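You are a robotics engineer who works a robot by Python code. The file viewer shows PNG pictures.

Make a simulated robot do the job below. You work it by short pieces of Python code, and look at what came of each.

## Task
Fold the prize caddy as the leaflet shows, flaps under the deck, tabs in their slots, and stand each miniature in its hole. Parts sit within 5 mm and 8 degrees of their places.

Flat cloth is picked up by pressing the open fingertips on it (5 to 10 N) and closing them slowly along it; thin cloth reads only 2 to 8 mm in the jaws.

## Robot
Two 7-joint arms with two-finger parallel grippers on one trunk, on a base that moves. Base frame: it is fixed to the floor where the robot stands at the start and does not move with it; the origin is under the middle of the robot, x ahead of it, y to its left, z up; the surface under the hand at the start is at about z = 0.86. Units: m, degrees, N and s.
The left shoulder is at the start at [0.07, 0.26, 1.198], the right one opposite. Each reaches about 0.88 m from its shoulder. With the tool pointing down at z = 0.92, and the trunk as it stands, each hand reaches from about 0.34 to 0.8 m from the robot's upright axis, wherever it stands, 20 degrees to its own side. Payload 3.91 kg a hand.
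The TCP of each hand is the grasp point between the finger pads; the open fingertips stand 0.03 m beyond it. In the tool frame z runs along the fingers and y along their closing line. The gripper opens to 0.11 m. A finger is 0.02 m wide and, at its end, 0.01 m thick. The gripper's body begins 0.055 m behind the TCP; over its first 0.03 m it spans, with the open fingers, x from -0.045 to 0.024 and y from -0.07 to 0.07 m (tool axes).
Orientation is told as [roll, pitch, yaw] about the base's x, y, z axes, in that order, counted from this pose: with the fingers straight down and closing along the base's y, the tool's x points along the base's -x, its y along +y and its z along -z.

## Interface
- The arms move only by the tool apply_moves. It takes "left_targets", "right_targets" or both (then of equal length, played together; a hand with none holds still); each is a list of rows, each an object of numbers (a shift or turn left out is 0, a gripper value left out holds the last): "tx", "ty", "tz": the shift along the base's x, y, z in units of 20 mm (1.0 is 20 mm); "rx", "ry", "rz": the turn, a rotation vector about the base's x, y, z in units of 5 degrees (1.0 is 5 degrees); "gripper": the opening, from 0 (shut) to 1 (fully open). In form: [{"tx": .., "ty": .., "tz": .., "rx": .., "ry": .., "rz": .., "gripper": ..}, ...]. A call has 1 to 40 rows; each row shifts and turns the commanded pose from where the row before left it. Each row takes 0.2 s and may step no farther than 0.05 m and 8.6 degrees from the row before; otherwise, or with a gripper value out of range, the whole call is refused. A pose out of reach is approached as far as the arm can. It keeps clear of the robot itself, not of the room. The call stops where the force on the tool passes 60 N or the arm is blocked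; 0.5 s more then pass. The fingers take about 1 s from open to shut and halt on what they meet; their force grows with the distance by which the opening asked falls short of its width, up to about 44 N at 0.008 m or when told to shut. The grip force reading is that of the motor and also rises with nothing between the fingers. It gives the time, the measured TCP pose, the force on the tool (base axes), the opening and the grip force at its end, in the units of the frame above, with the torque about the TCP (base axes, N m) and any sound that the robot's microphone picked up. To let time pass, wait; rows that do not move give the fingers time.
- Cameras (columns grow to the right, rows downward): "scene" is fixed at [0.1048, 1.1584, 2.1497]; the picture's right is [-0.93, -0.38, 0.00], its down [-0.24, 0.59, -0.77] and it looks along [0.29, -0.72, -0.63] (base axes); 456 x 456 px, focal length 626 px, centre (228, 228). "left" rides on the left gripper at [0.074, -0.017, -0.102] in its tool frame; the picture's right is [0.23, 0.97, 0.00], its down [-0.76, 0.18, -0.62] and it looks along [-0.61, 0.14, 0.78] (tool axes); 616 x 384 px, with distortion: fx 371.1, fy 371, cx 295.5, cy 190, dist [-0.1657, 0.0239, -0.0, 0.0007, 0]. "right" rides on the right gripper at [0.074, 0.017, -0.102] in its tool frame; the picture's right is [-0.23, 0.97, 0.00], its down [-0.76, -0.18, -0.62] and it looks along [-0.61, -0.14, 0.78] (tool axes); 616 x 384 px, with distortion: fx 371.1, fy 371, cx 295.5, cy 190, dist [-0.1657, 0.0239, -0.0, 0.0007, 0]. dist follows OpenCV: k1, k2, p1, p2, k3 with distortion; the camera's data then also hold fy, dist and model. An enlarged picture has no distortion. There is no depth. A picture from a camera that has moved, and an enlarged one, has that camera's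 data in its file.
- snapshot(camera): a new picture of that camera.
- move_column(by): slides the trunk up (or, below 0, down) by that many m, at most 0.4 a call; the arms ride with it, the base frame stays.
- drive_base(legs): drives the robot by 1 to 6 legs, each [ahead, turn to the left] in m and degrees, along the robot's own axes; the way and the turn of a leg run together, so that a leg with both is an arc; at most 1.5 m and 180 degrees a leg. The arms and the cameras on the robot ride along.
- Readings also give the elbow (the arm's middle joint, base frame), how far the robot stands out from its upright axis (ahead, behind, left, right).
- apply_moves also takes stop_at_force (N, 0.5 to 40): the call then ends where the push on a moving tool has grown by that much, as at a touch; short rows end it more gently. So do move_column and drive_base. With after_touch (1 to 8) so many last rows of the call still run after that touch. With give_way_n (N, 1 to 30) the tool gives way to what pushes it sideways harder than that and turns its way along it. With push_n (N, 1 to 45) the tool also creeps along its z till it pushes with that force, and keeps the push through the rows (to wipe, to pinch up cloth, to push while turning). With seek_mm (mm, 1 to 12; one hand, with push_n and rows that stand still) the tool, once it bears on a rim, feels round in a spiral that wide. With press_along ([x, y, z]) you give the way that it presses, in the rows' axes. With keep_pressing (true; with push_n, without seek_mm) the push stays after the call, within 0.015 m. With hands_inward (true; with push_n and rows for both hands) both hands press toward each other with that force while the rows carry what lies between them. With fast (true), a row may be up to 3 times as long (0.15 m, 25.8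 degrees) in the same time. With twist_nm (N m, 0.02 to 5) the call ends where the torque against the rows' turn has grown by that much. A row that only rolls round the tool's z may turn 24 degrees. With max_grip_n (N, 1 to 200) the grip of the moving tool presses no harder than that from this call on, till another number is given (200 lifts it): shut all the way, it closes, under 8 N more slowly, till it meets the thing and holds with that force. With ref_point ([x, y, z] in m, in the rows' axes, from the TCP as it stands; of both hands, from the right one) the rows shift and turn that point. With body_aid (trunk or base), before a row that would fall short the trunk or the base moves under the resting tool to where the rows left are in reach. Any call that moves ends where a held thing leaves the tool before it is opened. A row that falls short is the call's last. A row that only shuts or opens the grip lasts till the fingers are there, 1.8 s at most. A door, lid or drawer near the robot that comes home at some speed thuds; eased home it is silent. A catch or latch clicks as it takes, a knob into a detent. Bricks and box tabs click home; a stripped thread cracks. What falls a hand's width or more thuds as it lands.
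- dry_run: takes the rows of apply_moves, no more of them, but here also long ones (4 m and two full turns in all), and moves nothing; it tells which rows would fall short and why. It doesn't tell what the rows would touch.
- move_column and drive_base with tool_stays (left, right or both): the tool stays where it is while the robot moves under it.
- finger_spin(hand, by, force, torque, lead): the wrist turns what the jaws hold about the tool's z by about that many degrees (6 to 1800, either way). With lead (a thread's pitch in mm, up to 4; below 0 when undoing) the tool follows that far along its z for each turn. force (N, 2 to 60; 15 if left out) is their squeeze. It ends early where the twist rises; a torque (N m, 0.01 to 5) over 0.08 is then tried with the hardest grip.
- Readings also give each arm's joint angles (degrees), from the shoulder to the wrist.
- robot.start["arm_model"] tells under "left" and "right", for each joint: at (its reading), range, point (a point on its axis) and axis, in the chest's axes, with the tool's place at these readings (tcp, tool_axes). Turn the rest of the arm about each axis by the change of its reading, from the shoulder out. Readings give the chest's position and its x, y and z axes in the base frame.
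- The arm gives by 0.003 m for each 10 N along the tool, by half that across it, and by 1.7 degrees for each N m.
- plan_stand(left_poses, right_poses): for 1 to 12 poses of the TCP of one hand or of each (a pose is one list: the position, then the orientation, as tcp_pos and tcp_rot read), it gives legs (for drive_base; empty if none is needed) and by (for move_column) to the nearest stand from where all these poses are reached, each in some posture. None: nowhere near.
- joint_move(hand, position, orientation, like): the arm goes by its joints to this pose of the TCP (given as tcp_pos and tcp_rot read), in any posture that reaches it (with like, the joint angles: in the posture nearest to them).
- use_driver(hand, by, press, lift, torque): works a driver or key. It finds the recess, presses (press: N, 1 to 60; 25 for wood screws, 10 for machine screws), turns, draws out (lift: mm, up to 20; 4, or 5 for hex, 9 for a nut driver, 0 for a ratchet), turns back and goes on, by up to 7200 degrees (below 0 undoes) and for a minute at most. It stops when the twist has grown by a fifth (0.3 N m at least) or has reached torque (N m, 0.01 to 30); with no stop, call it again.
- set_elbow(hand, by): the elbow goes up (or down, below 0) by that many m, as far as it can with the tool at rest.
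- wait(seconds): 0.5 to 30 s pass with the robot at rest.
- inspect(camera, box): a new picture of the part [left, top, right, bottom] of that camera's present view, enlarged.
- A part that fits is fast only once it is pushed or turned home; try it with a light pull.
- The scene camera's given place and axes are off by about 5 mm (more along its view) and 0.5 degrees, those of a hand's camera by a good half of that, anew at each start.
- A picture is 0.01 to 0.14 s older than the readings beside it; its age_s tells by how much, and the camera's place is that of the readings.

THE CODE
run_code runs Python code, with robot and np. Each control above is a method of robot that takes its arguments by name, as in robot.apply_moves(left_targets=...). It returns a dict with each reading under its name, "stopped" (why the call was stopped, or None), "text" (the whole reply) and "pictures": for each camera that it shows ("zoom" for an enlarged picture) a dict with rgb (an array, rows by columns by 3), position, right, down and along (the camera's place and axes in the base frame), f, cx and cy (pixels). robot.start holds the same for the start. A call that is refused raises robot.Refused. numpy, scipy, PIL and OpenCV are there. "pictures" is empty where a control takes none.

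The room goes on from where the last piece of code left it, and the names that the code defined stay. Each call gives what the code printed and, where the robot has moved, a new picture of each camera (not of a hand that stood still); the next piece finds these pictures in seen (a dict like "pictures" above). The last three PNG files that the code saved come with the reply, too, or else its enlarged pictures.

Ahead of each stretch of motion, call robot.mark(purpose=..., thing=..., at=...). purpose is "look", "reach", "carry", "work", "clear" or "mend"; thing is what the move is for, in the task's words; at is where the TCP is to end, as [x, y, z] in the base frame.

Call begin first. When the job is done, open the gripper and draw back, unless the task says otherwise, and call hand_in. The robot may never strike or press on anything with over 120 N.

Request:
begin()

```text
The code runs in /workdir/runs/start0.
time: 0.0
left_tcp_pos: [0.3176, 0.0121, 1.1148]
left_tcp_rot: [0.0, 0.0, 0.2]
left_contact_force: [0.4, 0.8, -0.4]
left_torque: [-0.04, -0.01, -0.02]
left_opening: 0.11
left_grip_force: 0.2
left_joint angles: [126.3, 3.1, -87.3, 126.8, -69.7, 31.0, -139.6]
left_elbow: [0.3752, 0.2497, 1.4227]
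right_tcp_pos: [0.469, -0.4282, 1.2018]
right_tcp_rot: [0.0, 0.1, 0.0]
right_contact_force: [0.8, -0.6, 0.6]
right_torque: [0.0, 0.0, -0.02]
right_opening: 0.1098
right_grip_force: 0.0
right_joint angles: [-22.7, 143.8, 25.6, 99.3, -70.5, 45.8, 131.2]
right_elbow: [0.2173, -0.4758, 1.4782]
trunk travel left (down, up): [-0.708, 0.232]
robot x, y, heading: [0.0014, -0.0017, 0.1]
stands out: [0.523, 0.284, 0.325, 0.555]
chest position: [-0.0001, 0.0009, 1.198]
chest axes: [[1.0, 0.0, -0.0001], [0.0, 1.0, 0.0002], [0.0001, -0.0002, 1.0]]
at 0 s; pictures: scene, right, left
```

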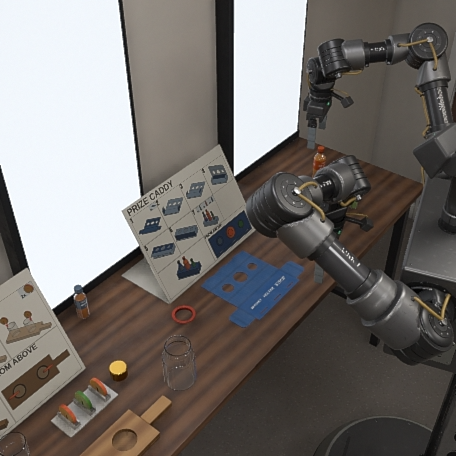

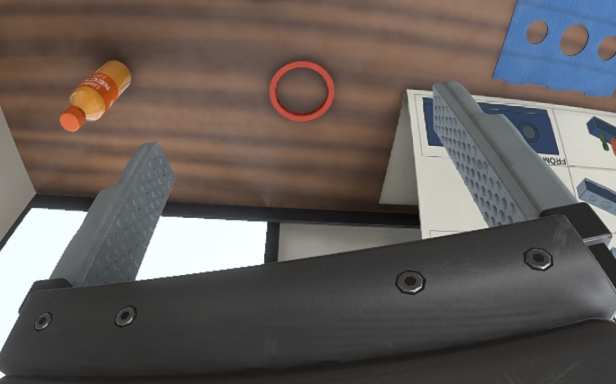

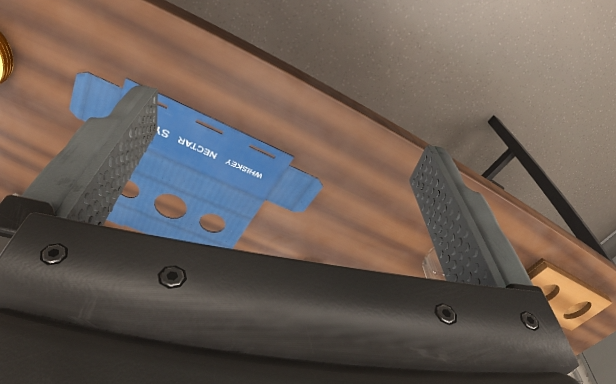

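```python
from PIL import Image
def save(p,name,scale=1):
    im=Image.fromarray(p['rgb'].astype('uint8'))
    if scale!=1: im=im.resize((int(im.width*scale),int(im.height*scale)),Image.LANCZOS)
    im.save(name)
r=robot.inspect(camera='scene',box=[115,140,265,300]); p=r['pictures']['zoom']; print(p['rgb'].shape, {k:v for k,v in p.items() if k!='rgb'}); save(p,'a.png',2)
r=robot.inspect(camera='scene',box=[190,235,310,340]); p=r['pictures']['zoom']; save(p,'b.png',2)
print(robot.start.keys())
print(robot.start['arm_model'])
```

```text
(456, 456, 3) {'position': array([0.1048, 1.1584, 2.1497]), 'right': array([-0.9261, -0.3772,  0.    ]), 'down': array([-0.2388,  0.5863, -0.7741]), 'along': array([ 0.292 , -0.7169, -0.6331]), 'f': 1785.3, 'cx': 336.3, 'cy': 250.8, 'age_s': 0.114}
dict_keys(['stopped', 'text', 'time', 'left_tcp_pos', 'left_tcp_rot', 'left_contact_force', 'left_torque', 'left_opening', 'left_grip_force', 'left_joint angles', 'left_elbow', 'right_tcp_pos', 'right_tcp_rot', 'right_contact_force', 'right_torque', 'right_opening', 'right_grip_force', 'right_joint angles', 'right_elbow', 'trunk travel left (down, up)', 'robot x, y, heading', 'stands out', 'chest position', 'chest axes', 'pictures', 'arm_model'])
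{'left': {'at': [126.26, 3.05, -87.25, 126.84, -69.67, 30.96, -139.56], 'range': [[-66.0, 170.0], [-23.0, 147.0], [-147.0, 147.0], [2.0, 144.0], [-84.0, 84.0], [-115.0, 115.0], [-172.0, 172.0]], 'point': [[0.0698, 0.188, 0.0001], [0.0698, 0.2604, 0.0], [0.1612, 0.2664, 0.0671], [0.3749, 0.2496, 0.2258], [0.2858, 0.0397, 0.1726], [0.3163, 0.0139, 0.1061], [0.3163, 0.0139, 0.0511]], 'axis': [[0.0, -1.0, 0.0002], [-0.5916, 0.0001, 0.8062], [-0.8051, -0.0533, -0.5908], [0.593, -0.048, -0.8038], [-0.653, 0.5554, -0.5149], [0.6478, 0.7618, 0.0001], [-0.0005, 0.0003, 1.0]], 'slides': [False, False, False, False, False, False, False], 'tcp': [0.3164, 0.0138, -0.0839], 'tool_axes': [[-1.0, -0.0011, -0.0005], [-0.0011, 1.0, -0.0003], [0.0005, -0.0003, -1.0]]}, 'right': {'at': [-22.68, 143.85, 25.58, 99.34, -70.53, 45.78, 131.15], 'range': [[-66.0, 170.0], [-23.0, 147.0], [-147.0, 147.0], [2.0, 144.0], [-84.0, 84.0], [-115.0, 115.0], [-172.0, 172.0]], 'point': [[0.0698, -0.1876, 0.0001], [0.0698, -0.2599, 0.0001], [0.1052, -0.3269, 0.0847], [0.2165, -0.4723, 0.2786], [0.432, -0.3865, 0.2469], [0.4686, -0.4284, 0.1929], [0.4686, -0.4284, 0.1379]], 'axis': [[0.0, -1.0, 0.0002], [-0.9227, 0.0001, 0.3855], [0.3113, -0.5898, 0.7451], [-0.1933, 0.7284, 0.6573], [0.4582, -0.5254, 0.7169], [0.7535, 0.6575, 0.0002], [0.0004, -0.0001, -1.0]], 'slides': [False, False, False, False, False, False, False], 'tcp': [0.4686, -0.4284, 0.0029], 'tool_axes': [[-1.0, 0.0007, -0.0004], [0.0007, 1.0, -0.0001], [0.0004, -0.0001, -1.0]]}}
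at 0 s; pictures: a.png, b.png
```

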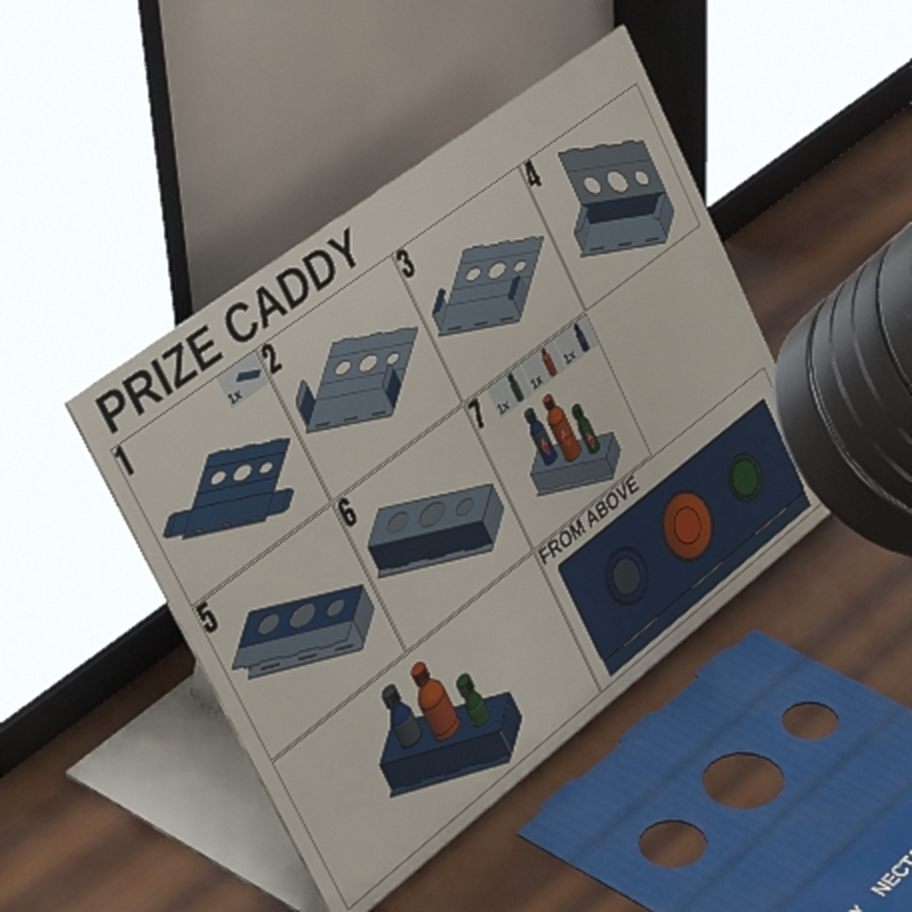

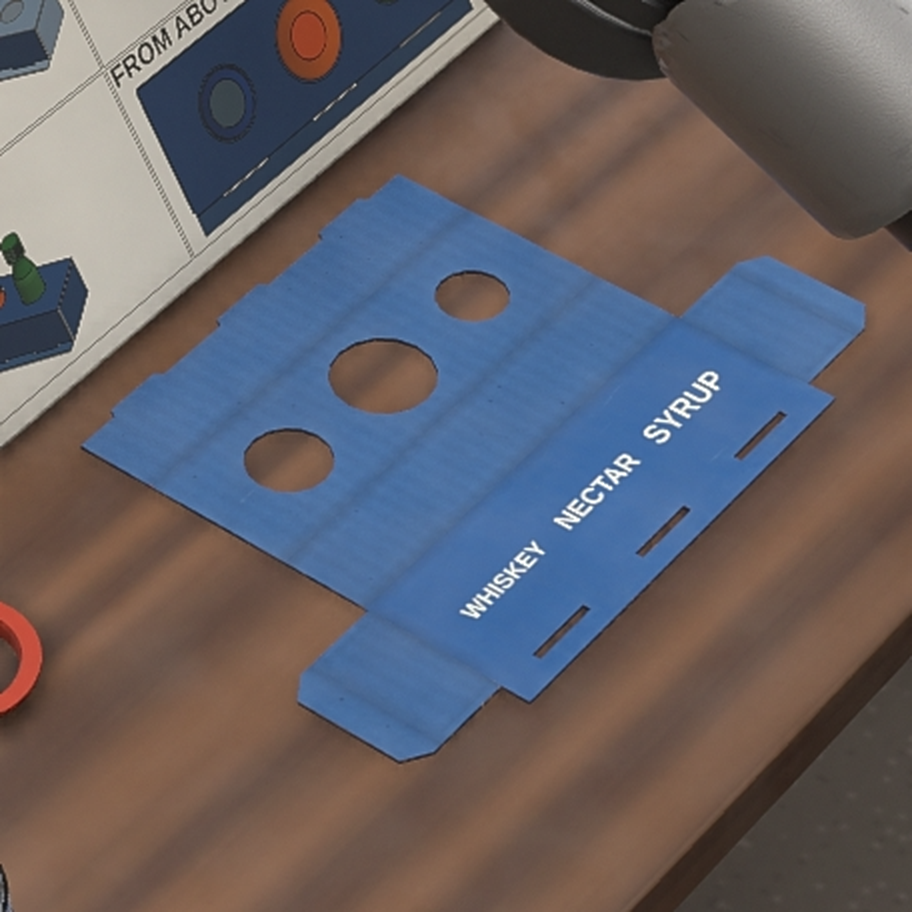

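```python
def zoom(cam,box,name,scale=2):
    r=robot.inspect(camera=cam,box=box); p=r['pictures']['zoom']; save(p,name,scale); return p
zoom('scene',[128,190,190,252],'a.png')
zoom('scene',[178,160,240,222],'b.png')
zoom('scene',[140,218,205,283],'c.png')
```

```text
at 0 s; pictures: a.png, b.png, c.png
```

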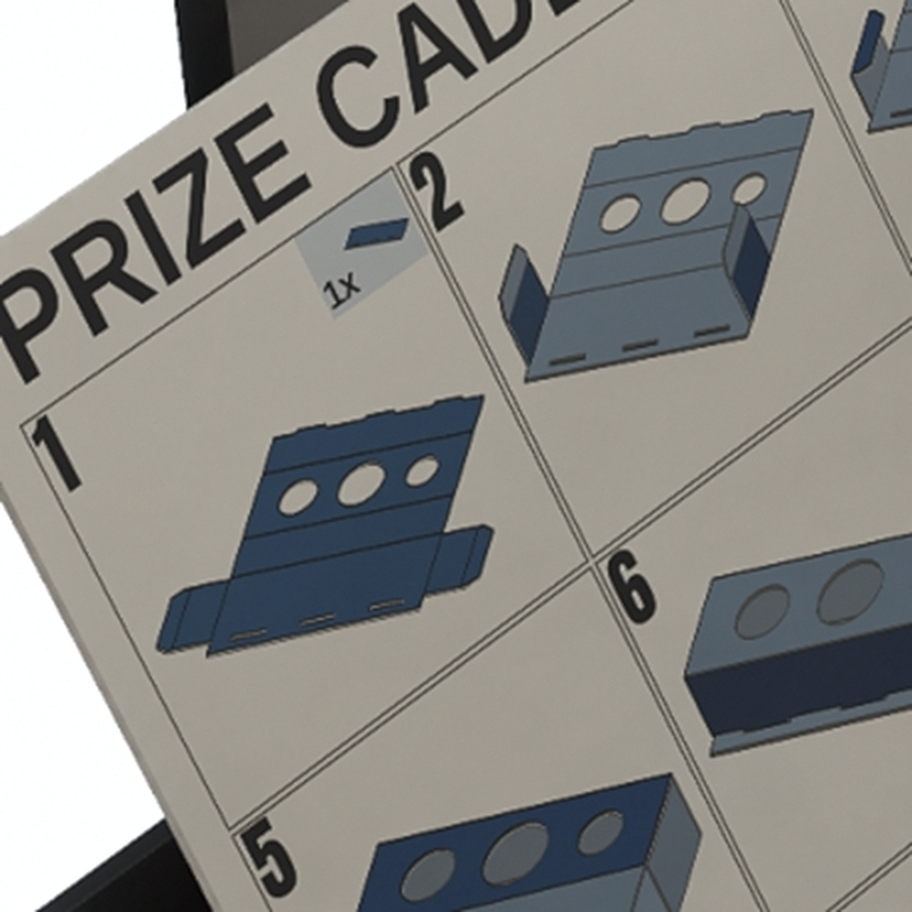

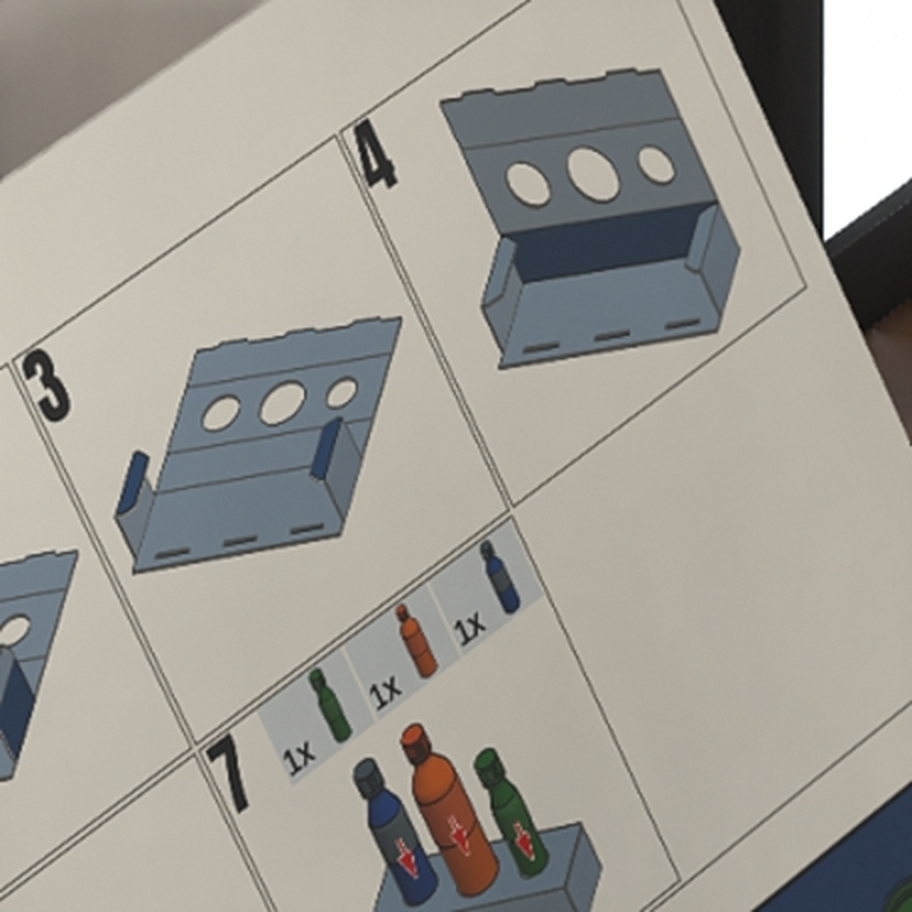

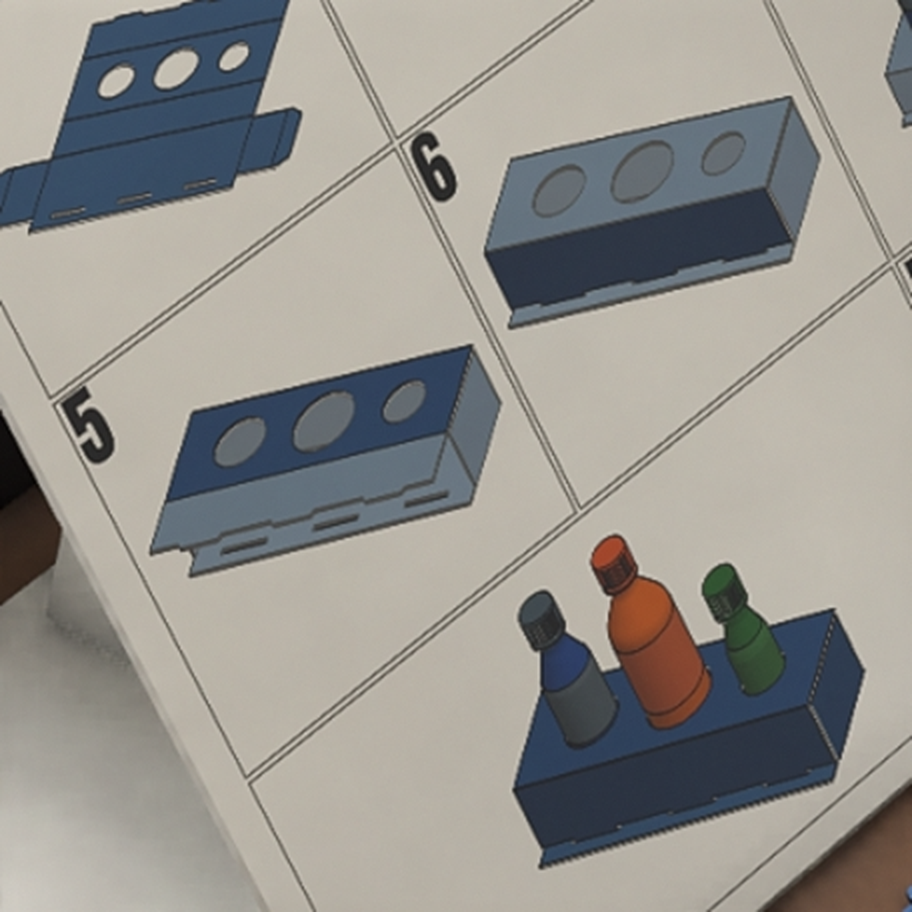

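```python
zoom('scene',[290,130,400,240],'a.png')
zoom('scene',[0,260,200,456],'b.png')
zoom('scene',[55,275,110,330],'c.png')
```

```text
at 0 s; pictures: a.png, b.png, c.png
```

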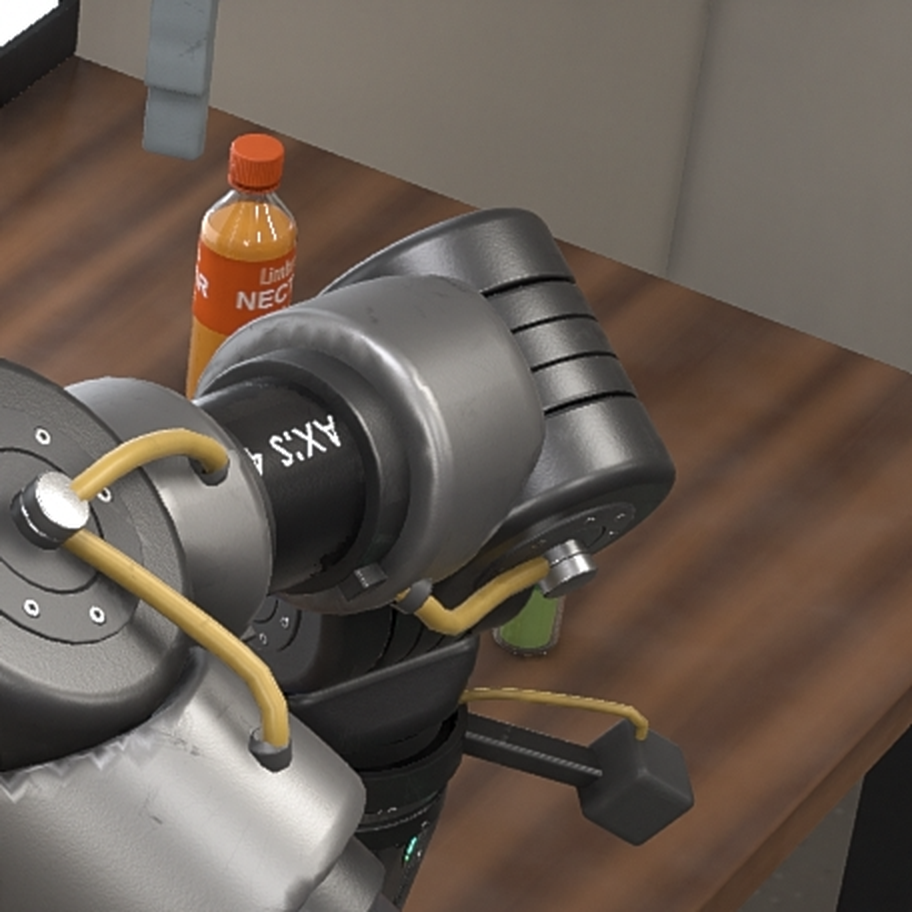

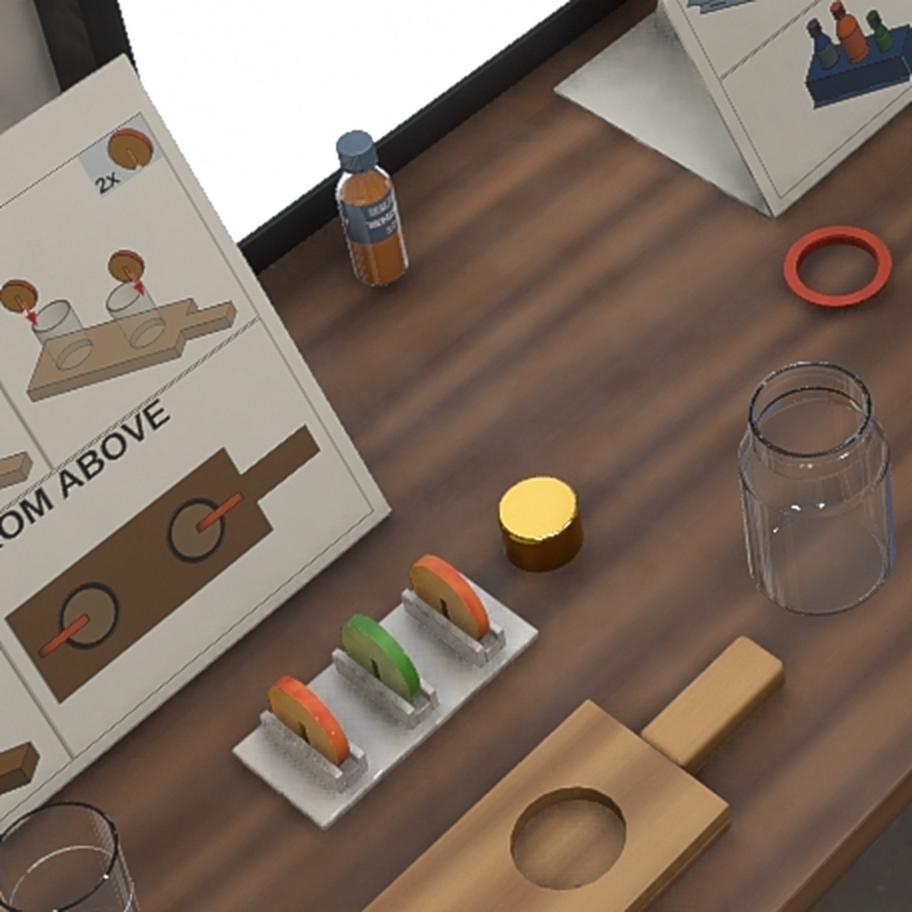

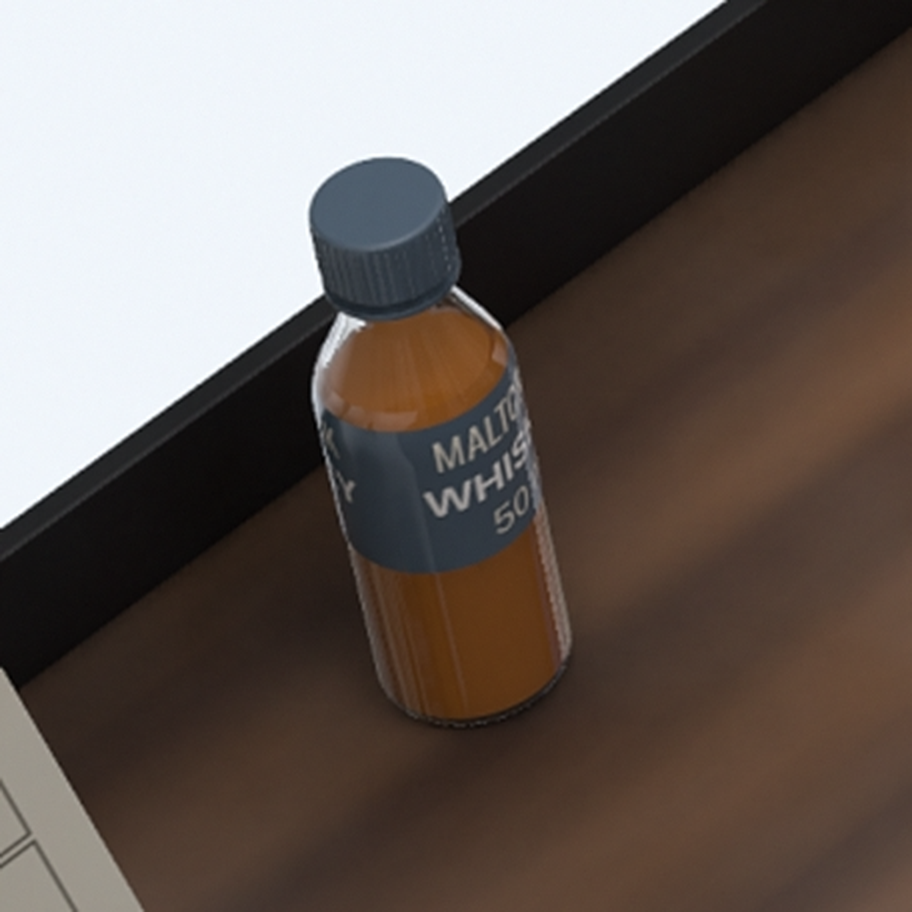

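```python
import cv2
from scipy.spatial.transform import Rotation as Rot
def ray(p,u,v):
    if 'dist' in p and p.get('dist') is not None:
        K=np.array([[p['f'],0,p['cx']],[0,p.get('fy',p['f']),p['cy']],[0,0,1.]])
        x,y=cv2.undistortPointsIter(np.array([[[u,v]]],float),K,np.array(p['dist'],float),None,None,(3,100,1e-9))[0,0]
    else:
        x=(u-p['cx'])/p['f']; y=(v-p['cy'])/p['f']
    d=np.array(p['along'])+x*np.array(p['right'])+y*np.array(p['down'])
    return np.array(p['position']),d/np.linalg.norm(d)
def onz(p,u,v,z=0.86,s=1):
    o,d=ray(p,u/s,v/s); return o+d*(z-o[2])/d[2]
def proj(p,X):
    X=np.atleast_2d(X)-np.array(p['position'])
    x=X@p['right']/(X@p['along']); y=X@p['down']/(X@p['along'])
    if p.get('dist') is not None:
        k1,k2,p1,p2,k3=p['dist']; r2=x*x+y*y; c=1+k1*r2+k2*r2*r2+k3*r2**3
        x,y=x*c+2*p1*x*y+p2*(r2+2*x*x), y*c+p1*(r2+2*y*y)+2*p2*x*y
    return np.c_[x*p['f']+p['cx'],y*p.get('fy',p['f'])+p['cy']]
def tri(obs):
    A=np.zeros((3,3));b=np.zeros(3);rs=[]
    for p,u,v in obs:
        o,d=ray(p,u,v);M=np.eye(3)-np.outer(d,d);A+=M;b+=M@o;rs.append((o,M))
    X=np.linalg.solve(A,b); return X,[round(float(np.linalg.norm(M@(X-o))),4) for o,M in rs]
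np.set_printoptions(precision=4,suppress=True)
S0=zoom('scene',[195,235,310,350],'a.png',2.5)
L0=zoom('left',[60,50,340,260],'b.png',2)
R0=zoom('right',[470,0,616,110],'c.png',2)
for p in (S0,L0,R0): print(p['rgb'].shape,{k:v for k,v in p.items() if k!='rgb'})
print({k:v for k,v in robot.start['pictures']['left'].items() if k!='rgb'})
```

```text
(456, 456, 3) {'position': array([0.1048, 1.1584, 2.1497]), 'right': array([-0.9261, -0.3772,  0.    ]), 'down': array([-0.2388,  0.5863, -0.7741]), 'along': array([ 0.292 , -0.7169, -0.6331]), 'f': 2483.9, 'cx': 130.9, 'cy': -27.8, 'age_s': 0.114}
(385, 616, 3) {'position': array([ 0.2425, -0.0019,  1.2159]), 'right': array([-0.2269,  0.9739,  0.0016]), 'down': array([0.7615, 0.1764, 0.6238]), 'along': array([ 0.6072,  0.1427, -0.7816]), 'f': 615.4, 'cx': 487.6, 'cy': 258.6, 'age_s': 0.107}
(385, 616, 3) {'position': array([ 0.3949, -0.4104,  1.3042]), 'right': array([ 0.228 ,  0.9737, -0.0002]), 'down': array([ 0.761 , -0.1781,  0.6238]), 'along': array([ 0.6074, -0.1424, -0.7815]), 'f': 929.8, 'cx': -395.3, 'cy': 595.0, 'age_s': 0.11}
{'position': array([ 0.2425, -0.0019,  1.2159]), 'right': array([-0.2269,  0.9739,  0.0016]), 'down': array([0.7615, 0.1764, 0.6238]), 'along': array([ 0.6072,  0.1427, -0.7816]), 'f': 371.1, 'cx': 295.5, 'cy': 190.0, 'fy': 371.0, 'dist': array([-0.1657,  0.0239, -0.    ,  0.0007,  0.    ]), 'model': 'radial', 'age_s': 0.107}
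at 0 s; pictures: a.png, b.png, c.png
```

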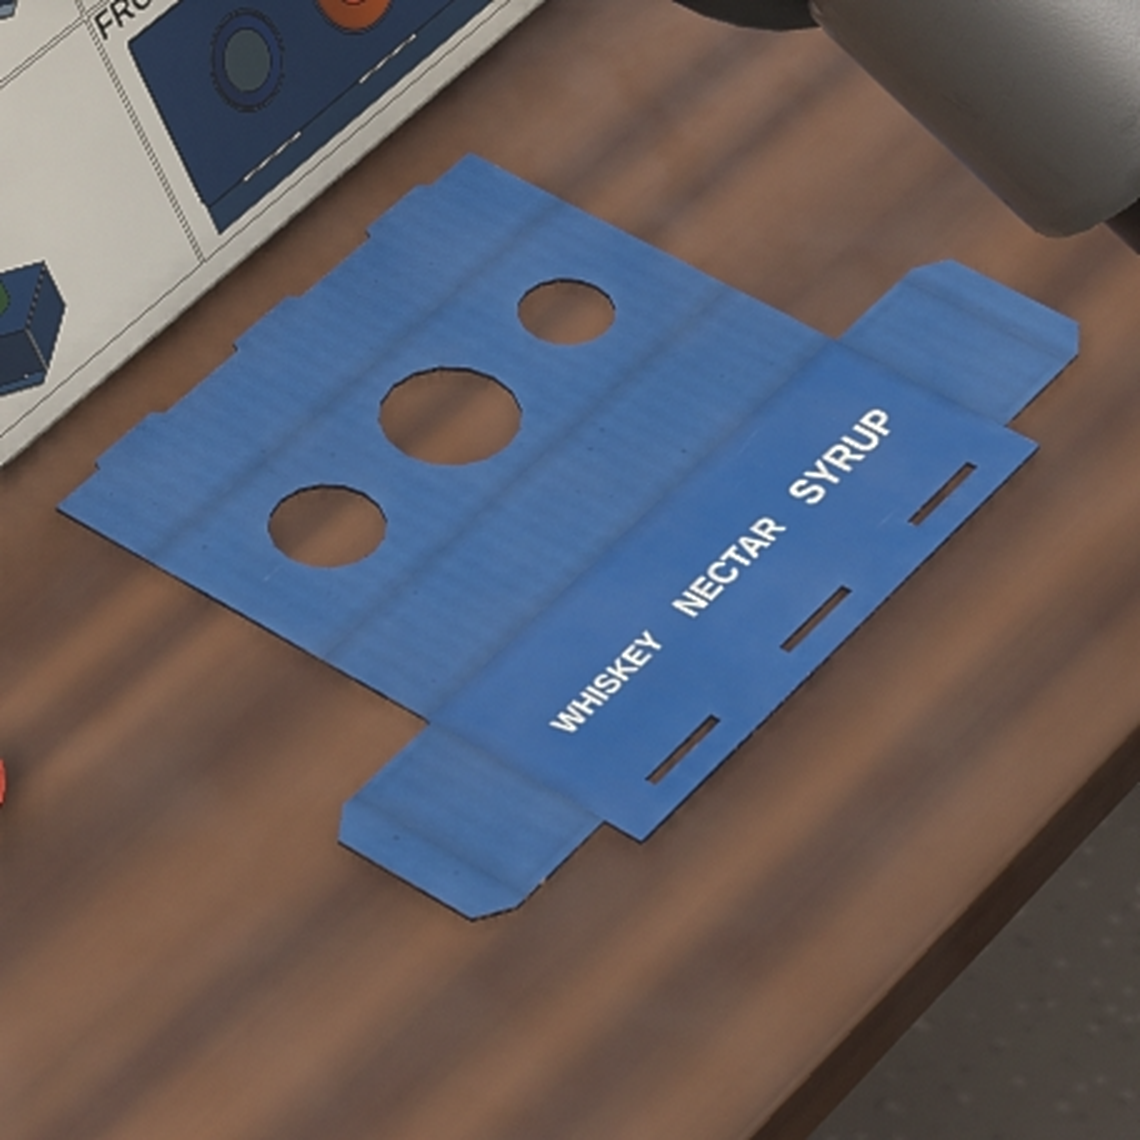

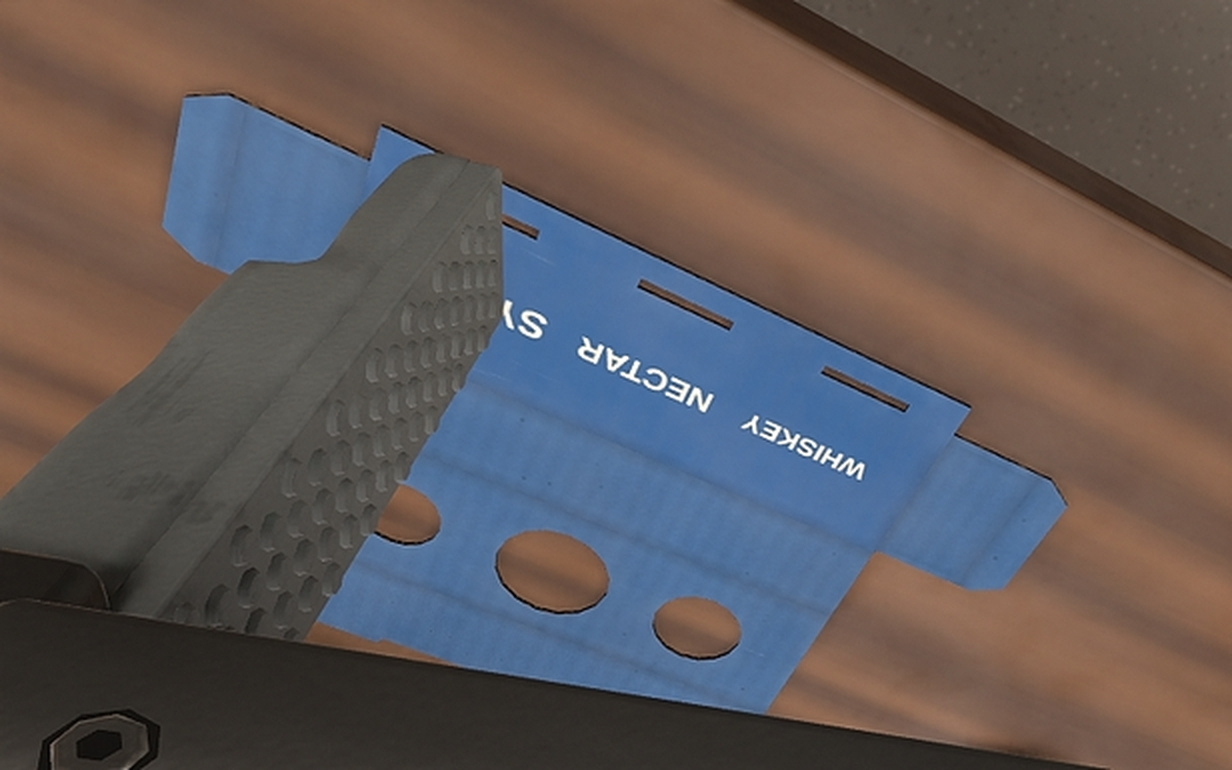

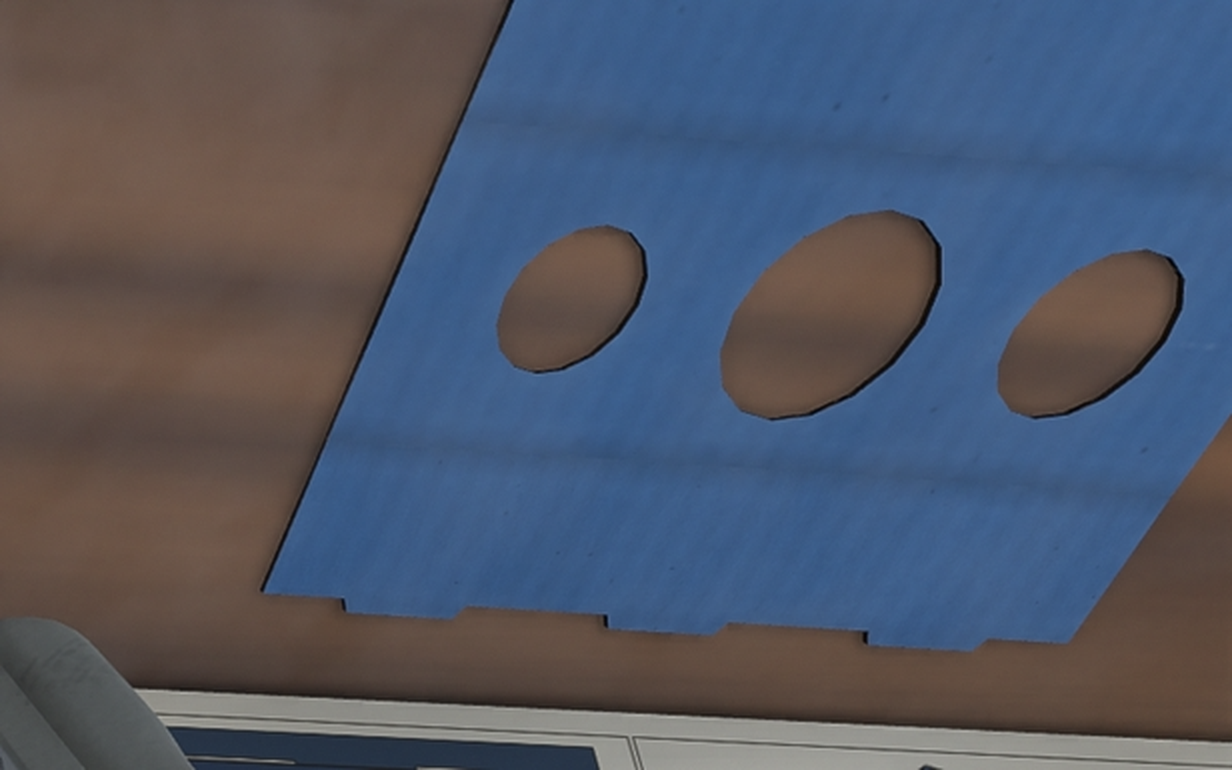

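```python
sp=dict(FL=(641,840),FR=(1039,443),BL=(427,722),BR=(838,340),TL=(57,508),TR=(470,153),eL1=(601,820),eL2=(517,906),eL3=(472,918),eL4=(339,840),eL5=(344,802),
 eR1=(1004,425),eR2=(1078,354),eR3=(1078,323),eR4=(950,260),eR5=(911,269),hW=(327.5,526),hN=(450,415.5),hS=(566,312),
 sL1=(645,779),sL2=(653,784),sL3=(720,719),sL4=(712,714),sR1=(908,520),sR2=(916,525),sR3=(977,466),sR4=(969,462),c1L=(325,660),c1R=(730,287),c2L=(153,560),c2R=(562,200),t1=(95,463),t2=(149,413),t1b=(98,471),
 edge1=(748,1140),edge2=(1138,738),leaf1=(0,467),leaf2=(590,0))
lp=dict(FL=(970,407),FR=(383,126),BL=(875,553),eL1=(955,435),eL2=(1053,481),eL3=(1067,505),eL4=(1003,590),eL5=(968,590),eR1=(369,161),eR2=(230,95),eR3=(184,97),eR4=(163,227),eR5=(194,259),hW=(697,627),hN=(552,571),sL1=(904,412),sL2=(910,404),sL3=(826,366),sL4=(821,374),edge1=(728,0),edge2=(1232,283))
rp=dict(TR=(264,593),TL=(1070,643),hW=(1091,334),hN=(831,315),hS=(572,299),c1R=(462,122),c2R=(330,440),c2L=(1170,498),t1=(975,651),t2=(866,645),t1b=(988,640),leaf1=(140,688),leaf2=(1232,741))
for k in sp:
    s=f"{k:6s} S{onz(S0,*sp[k],z=0.862,s=2.5)[:2]}"
    obs=[(S0,sp[k][0]/2.5,sp[k][1]/2.5)]
    if k in lp: s+=f" L{onz(L0,*lp[k],z=0.862,s=2)[:2]}"; obs.append((L0,lp[k][0]/2,lp[k][1]/2))
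    if k in rp: s+=f" R{onz(R0,*rp[k],z=0.862,s=2)[:2]}"; obs.append((R0,rp[k][0]/2,rp[k][1]/2))
    if len(obs)>1 and k[:4] not in('edge','leaf'): s+=f" tri {tri(obs)}"
    print(s)
```

```text
FL     S[0.4675 0.037 ] L[0.4707 0.05  ] tri (array([0.4635, 0.0481, 0.8743]), [0.0006, 0.0006])
FR     S[ 0.4118 -0.1566] L[ 0.4137 -0.1397] tri (array([ 0.4046, -0.1318,  0.8847]), [0.0018, 0.0018])
BL     S[0.5389 0.0177] L[0.5427 0.0299] tri (array([0.5342, 0.0286, 0.8733]), [0.0009, 0.0009])
BR     S[ 0.4814 -0.1766]
TL     S[ 0.6711 -0.0213] R[ 0.6751 -0.0053] tri (array([ 0.6683, -0.0137,  0.8708]), [0.001, 0.001])
TR     S[ 0.6156 -0.2145] R[ 0.6167 -0.2001] tri (array([ 0.6119, -0.2045,  0.8714]), [0.0, 0.0])
eL1    S[0.4803 0.0342] L[0.4833 0.0475] tri (array([0.4759, 0.0456, 0.8743]), [0.0009, 0.0009])
eL2    S[0.4907 0.0727] L[0.4949 0.0862] tri (array([0.4868, 0.0831, 0.874 ]), [0.0004, 0.0004])
eL3    S[0.5006 0.0814] L[0.5043 0.0941] tri (array([0.4968, 0.091 , 0.873 ]), [0.0005, 0.0005])
eL4    S[0.5452 0.0686] L[0.55   0.0813] tri (array([0.5408, 0.0786, 0.8733]), [0.0005, 0.0005])
eL5    S[0.5492 0.0549] L[0.5531 0.0682] tri (array([0.5443, 0.0656, 0.8735]), [0.001, 0.001])
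eR1    S[ 0.4237 -0.16  ] L[ 0.4257 -0.1445] tri (array([ 0.4169, -0.1372,  0.8828]), [0.0018, 0.0018])
eR2    S[ 0.4122 -0.1981] L[ 0.4142 -0.1821] tri (array([ 0.4048, -0.1714,  0.8856]), [0.002, 0.002])
eR3    S[ 0.4162 -0.2113] L[ 0.4178 -0.1951] tri (array([ 0.4084, -0.1837,  0.8858]), [0.0024, 0.0024])
eR4    S[ 0.4609 -0.2237] L[ 0.4623 -0.208 ] tri (array([ 0.453 , -0.1989,  0.882 ]), [0.003, 0.003])
eR5    S[ 0.4708 -0.2153] L[ 0.4716 -0.2004] tri (array([ 0.4633, -0.1929,  0.8798]), [0.003, 0.003])
hW     S[ 0.5946 -0.0444] L[ 0.5965 -0.032 ] R[ 0.5967 -0.0278] tri (array([ 0.5914, -0.0339,  0.8699]), [0.0023, 0.0032, 0.0018])
hN     S[ 0.5783 -0.1015] L[ 0.5793 -0.0884] R[ 0.5792 -0.0853] tri (array([ 0.5748, -0.0899,  0.8697]), [0.0029, 0.0037, 0.0015])
hS     S[ 0.5621 -0.1572] R[ 0.5626 -0.1418] tri (array([ 0.5589, -0.1475,  0.8715]), [0.0001, 0.0001])
sL1    S[0.4742 0.015 ] L[0.4778 0.0283] tri (array([0.4699, 0.027 , 0.875 ]), [0.0006, 0.0006])
sL2    S[0.4715 0.0159] L[0.4741 0.0297] tri (array([0.4668, 0.0282, 0.875 ]), [0.001, 0.001])
sL3    S[ 0.4624 -0.0147] L[ 0.4656 -0.0007] tri (array([ 0.4576, -0.001 ,  0.8763]), [0.0009, 0.0009])
sL4    S[ 0.4651 -0.0157] L[ 0.4691 -0.0018] tri (array([ 0.4605, -0.002 ,  0.8765]), [0.0006, 0.0006])
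sR1    S[ 0.4378 -0.111 ]
sR2    S[ 0.435  -0.1099]
sR3    S[ 0.4259 -0.1403]
sR4    S[ 0.4286 -0.141 ]
c1L    S[0.5748 0.0061]
c1R    S[ 0.5195 -0.1866] R[ 0.5206 -0.1715] tri (array([ 0.5172, -0.1768,  0.8716]), [0.0007, 0.0007])
c2L    S[ 0.6364 -0.0122] R[0.6412 0.0042] tri (array([ 0.6344, -0.0048,  0.871 ]), [0.0015, 0.0015])
c2R    S[ 0.5812 -0.2047] R[ 0.5823 -0.1895] tri (array([ 0.5778, -0.1944,  0.8718]), [0.0003, 0.0003])
t1     S[ 0.6684 -0.0428] R[ 0.6721 -0.0274] tri (array([ 0.6656, -0.0352,  0.8707]), [0.0009, 0.0009])
t2     S[ 0.6621 -0.0685] R[ 0.6642 -0.0541] tri (array([ 0.6589, -0.0608,  0.8702]), [0.0003, 0.0003])
t1b    S[ 0.6662 -0.0401] R[ 0.6697 -0.0252] tri (array([ 0.6635, -0.0328,  0.8703]), [0.0008, 0.0008])
edge1  S[0.405  0.1263] L[ 0.3553 -0.045 ]
edge2  S[ 0.3506 -0.0523] L[0.4057 0.1209]
leaf1  S[ 0.6938 -0.0307] R[ 0.6351 -0.2275]
leaf2  S[ 0.6067 -0.2989] R[0.7135 0.0448]
at 0 s; pictures: none, as the robot has not moved
```

```python
F1=zoom('scene',[285,80,360,155],'a.png',2)
F2=zoom('scene',[222,295,262,335],'b.png',2)
F3=zoom('left',[380,130,540,300],'c.png',2)
```

```text
at 0 s; pictures: a.png, b.png, c.png
```

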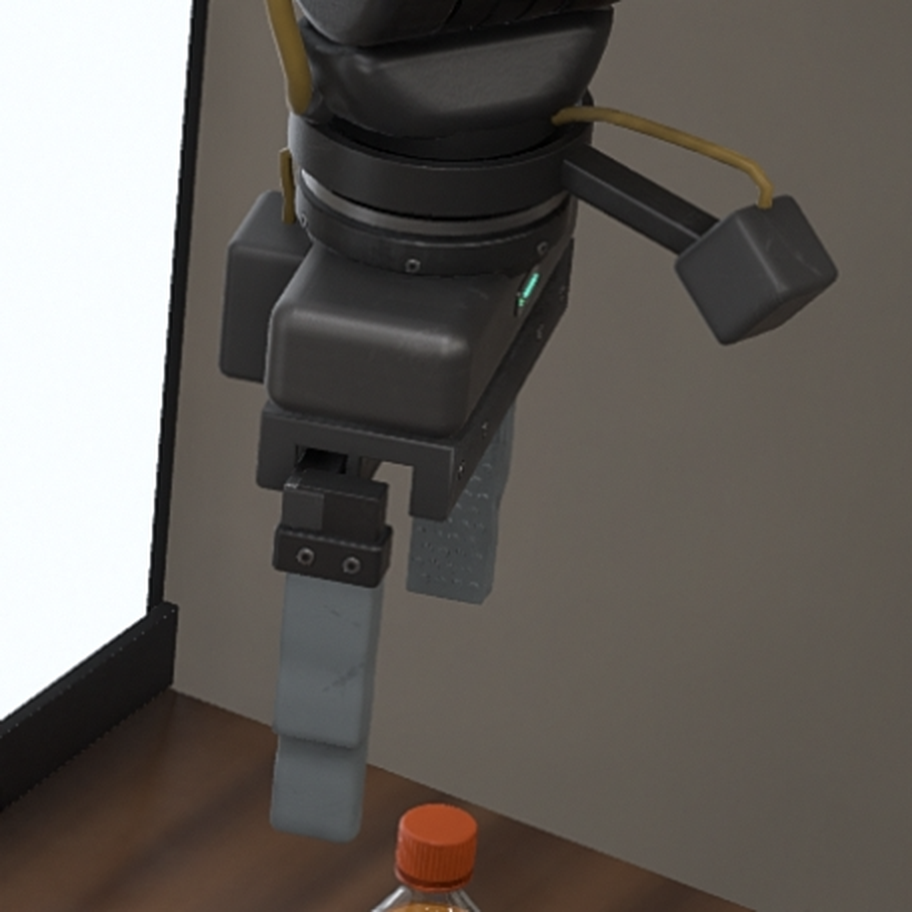

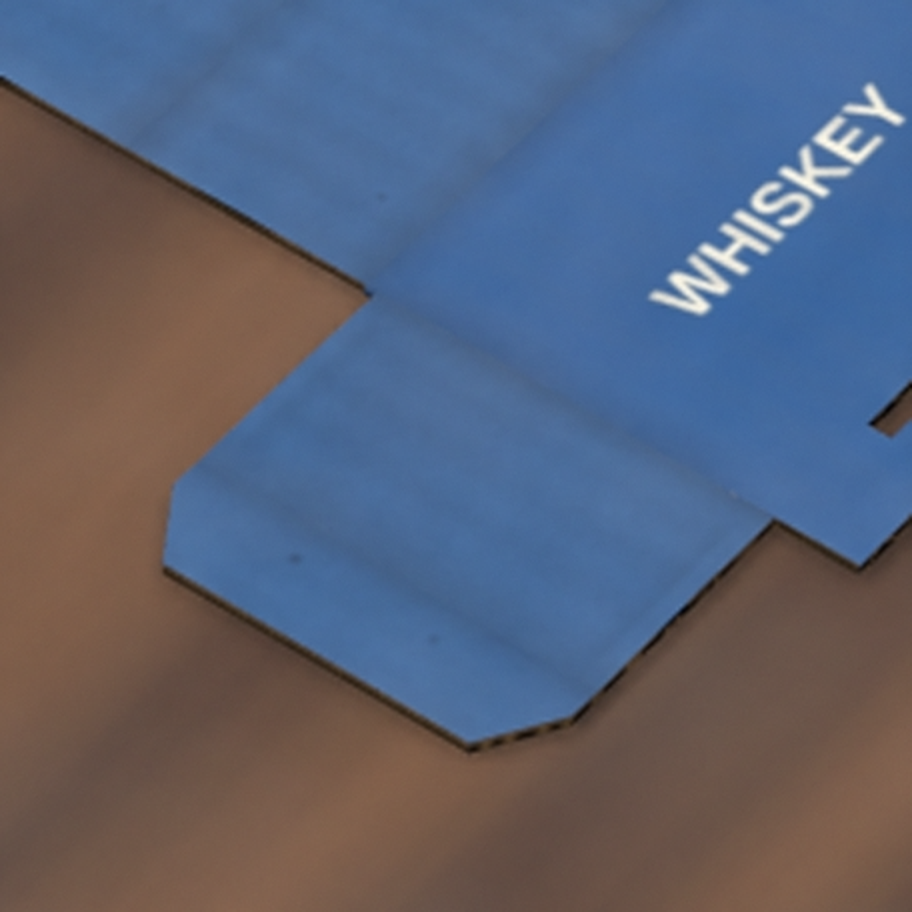

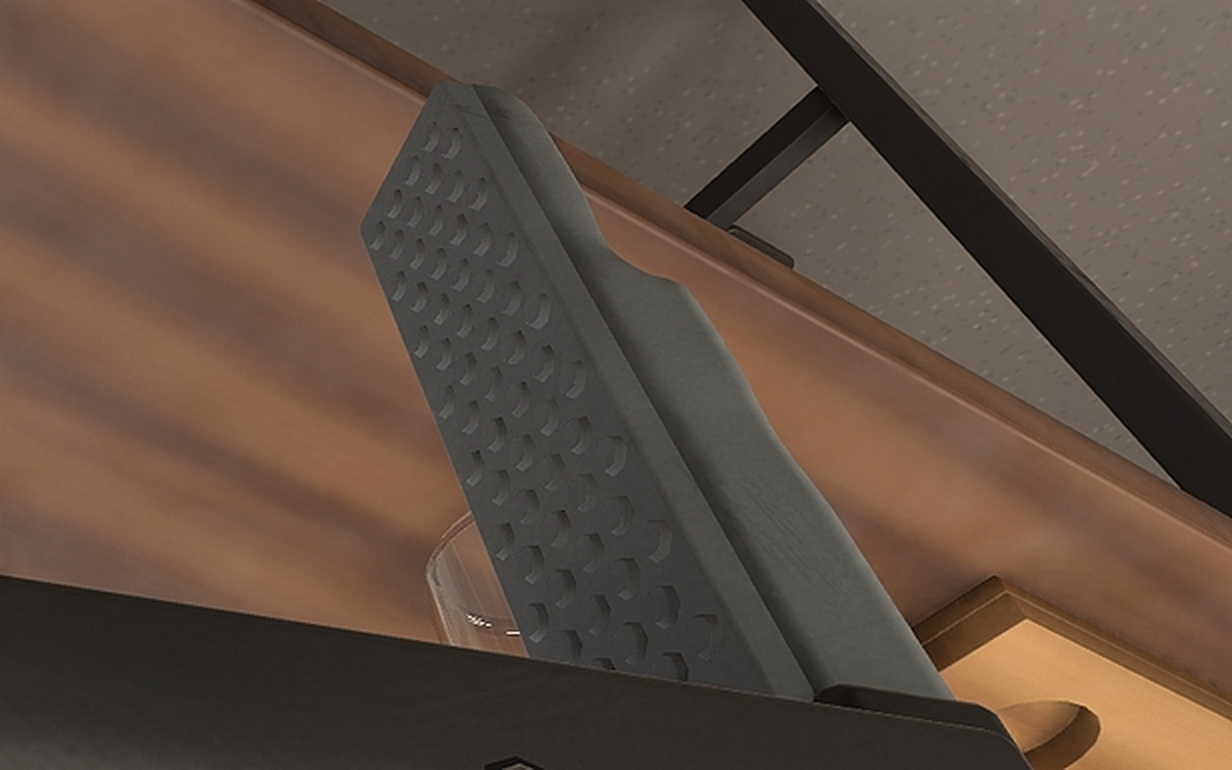

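```python
from scipy.optimize import least_squares
def corr(p,rv,dp=(0,0,0)):
    q=dict(p);R=Rot.from_rotvec(rv).as_matrix()
    for k in('right','down','along'): q[k]=R@np.array(p[k])
    q['position']=np.array(p['position'])+dp
    return q
ks=[k for k in sp if (k in lp or k in rp) and k[:4] not in('edge','leaf')]
def res(x):
    q=corr(S0,x[:3],x[3:6]);r=[]
    for k in ks:
        a=onz(q,*sp[k],z=0.862,s=2.5)
        if k in lp: r+=list((a-onz(L0,*lp[k],z=0.862,s=2))[:2]/0.003)
        if k in rp: r+=list((a-onz(R0,*rp[k],z=0.862,s=2))[:2]/0.004)
    return np.r_[np.array(r)/3,x[:3]/np.radians(.5),x[3:6]/0.006]
sc=least_squares(res,np.zeros(6)).x;print(np.degrees(sc[:3]),sc[3:])
def SC(p): return corr(p,sc[:3],sc[3:6])
q=SC(S0)
P={k:onz(q,*sp[k],z=0.862,s=2.5) for k in sp}
O=(P['BL']+P['BR'])/2
vv=(P['FL']-P['FR']+P['TL']-P['TR']+P['BL']-P['BR']);vv/=np.linalg.norm(vv);uu=np.array([vv[1],-vv[0],0])
print(O,np.degrees(np.arctan2(uu[1],uu[0])))
for k in P: print(k,np.round([(P[k]-O)@uu*1000,(P[k]-O)@vv*1000],1))
from PIL import ImageDraw
def topview(p,O,uu,vv,ur,vr,z,res=0.001,name='t.png',grid=0.05):
    us=np.arange(ur[1],ur[0],-res);vs=np.arange(vr[1],vr[0],-res)
    U,V=np.meshgrid(us,vs,indexing='ij')
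    X=O[None,None]+U[...,None]*uu+V[...,None]*vv;X[...,2]=z
    uv=proj(p,X.reshape(-1,3)).reshape(U.shape+(2,)).astype('float32')
    im=cv2.remap(p['rgb'].astype('uint8'),uv[...,0]-.5,uv[...,1]-.5,cv2.INTER_CUBIC)
    im=Image.fromarray(im);d=ImageDraw.Draw(im,'RGBA')
    for u in np.arange(np.ceil(ur[0]/grid)*grid,ur[1],grid):
        y=(ur[1]-u)/res;d.line([(0,y),(im.width,y)],fill=(255,255,0,70));d.text((2,y),f"{u*1000:.0f}",fill=(255,255,0))
    for v in np.arange(np.ceil(vr[0]/grid)*grid,vr[1],grid):
        x=(vr[1]-v)/res;d.line([(x,0),(x,im.height)],fill=(255,255,0,70));d.text((x,2),f"{v*1000:.0f}",fill=(255,255,0))
    im.save(name)
SA=SC(zoom('scene',[40,110,400,456],'a.png',2))
topview(SA,O,uu,vv,(-0.25,0.55),(-0.7,0.7),0.862,name='t.png')
topview(robot.start['pictures']['right'],O,uu,vv,(-0.0,0.55),(-0.7,0.3),0.862,name='u.png')
```

```text
[ 0.3024 -0.1102  0.0562] [ 0.0008  0.0012 -0.0005]
[ 0.5127 -0.065   0.862 ] -16.323795502071388
FL [-73.2  98.7]
FR [ -72.6 -100.8]
BL [  0.5 100.3]
BR [  -0.5 -100.3]
TL [137.8 100.2]
TR [138.3 -98.9]
eL1 [-60.1  99.6]
eL2 [-60.8 139.2]
eL3 [-53.8 150.3]
eL4 [ -7.6 150.5]
eL5 [  0.  138.6]
eR1 [ -60.2 -100.7]
eR2 [ -60.6 -140. ]
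eR3 [ -53.1 -151.5]
eR4 [  -7.  -150.8]
eR5 [   0.1 -140.1]
hW [71.  56.9]
hN [71.3 -2. ]
hS [ 71.2 -59.4]
sL1 [-60.6  79.7]
sL2 [-63.4  79.8]
sL3 [-63.6  48.1]
sL4 [-60.7  48. ]
sR1 [-60.4 -50.2]
sR2 [-63.4 -49.9]
sR3 [-63.6 -81.3]
sR4 [-60.8 -81.3]
c1L [38.1 99.4]
c1R [ 38.7 -99.3]
c2L [102.1  99.1]
c2R [102.6 -99.2]
t1 [141.2  78.9]
t2 [142.3  52.8]
t1b [138.3  80.9]
edge1 [-157.7  166.3]
edge2 [-160.1  -18.8]
leaf1 [162.1  97.6]
leaf2 [ 153.1 -181.6]
at 0 s; pictures: a.png, t.png, u.png
```

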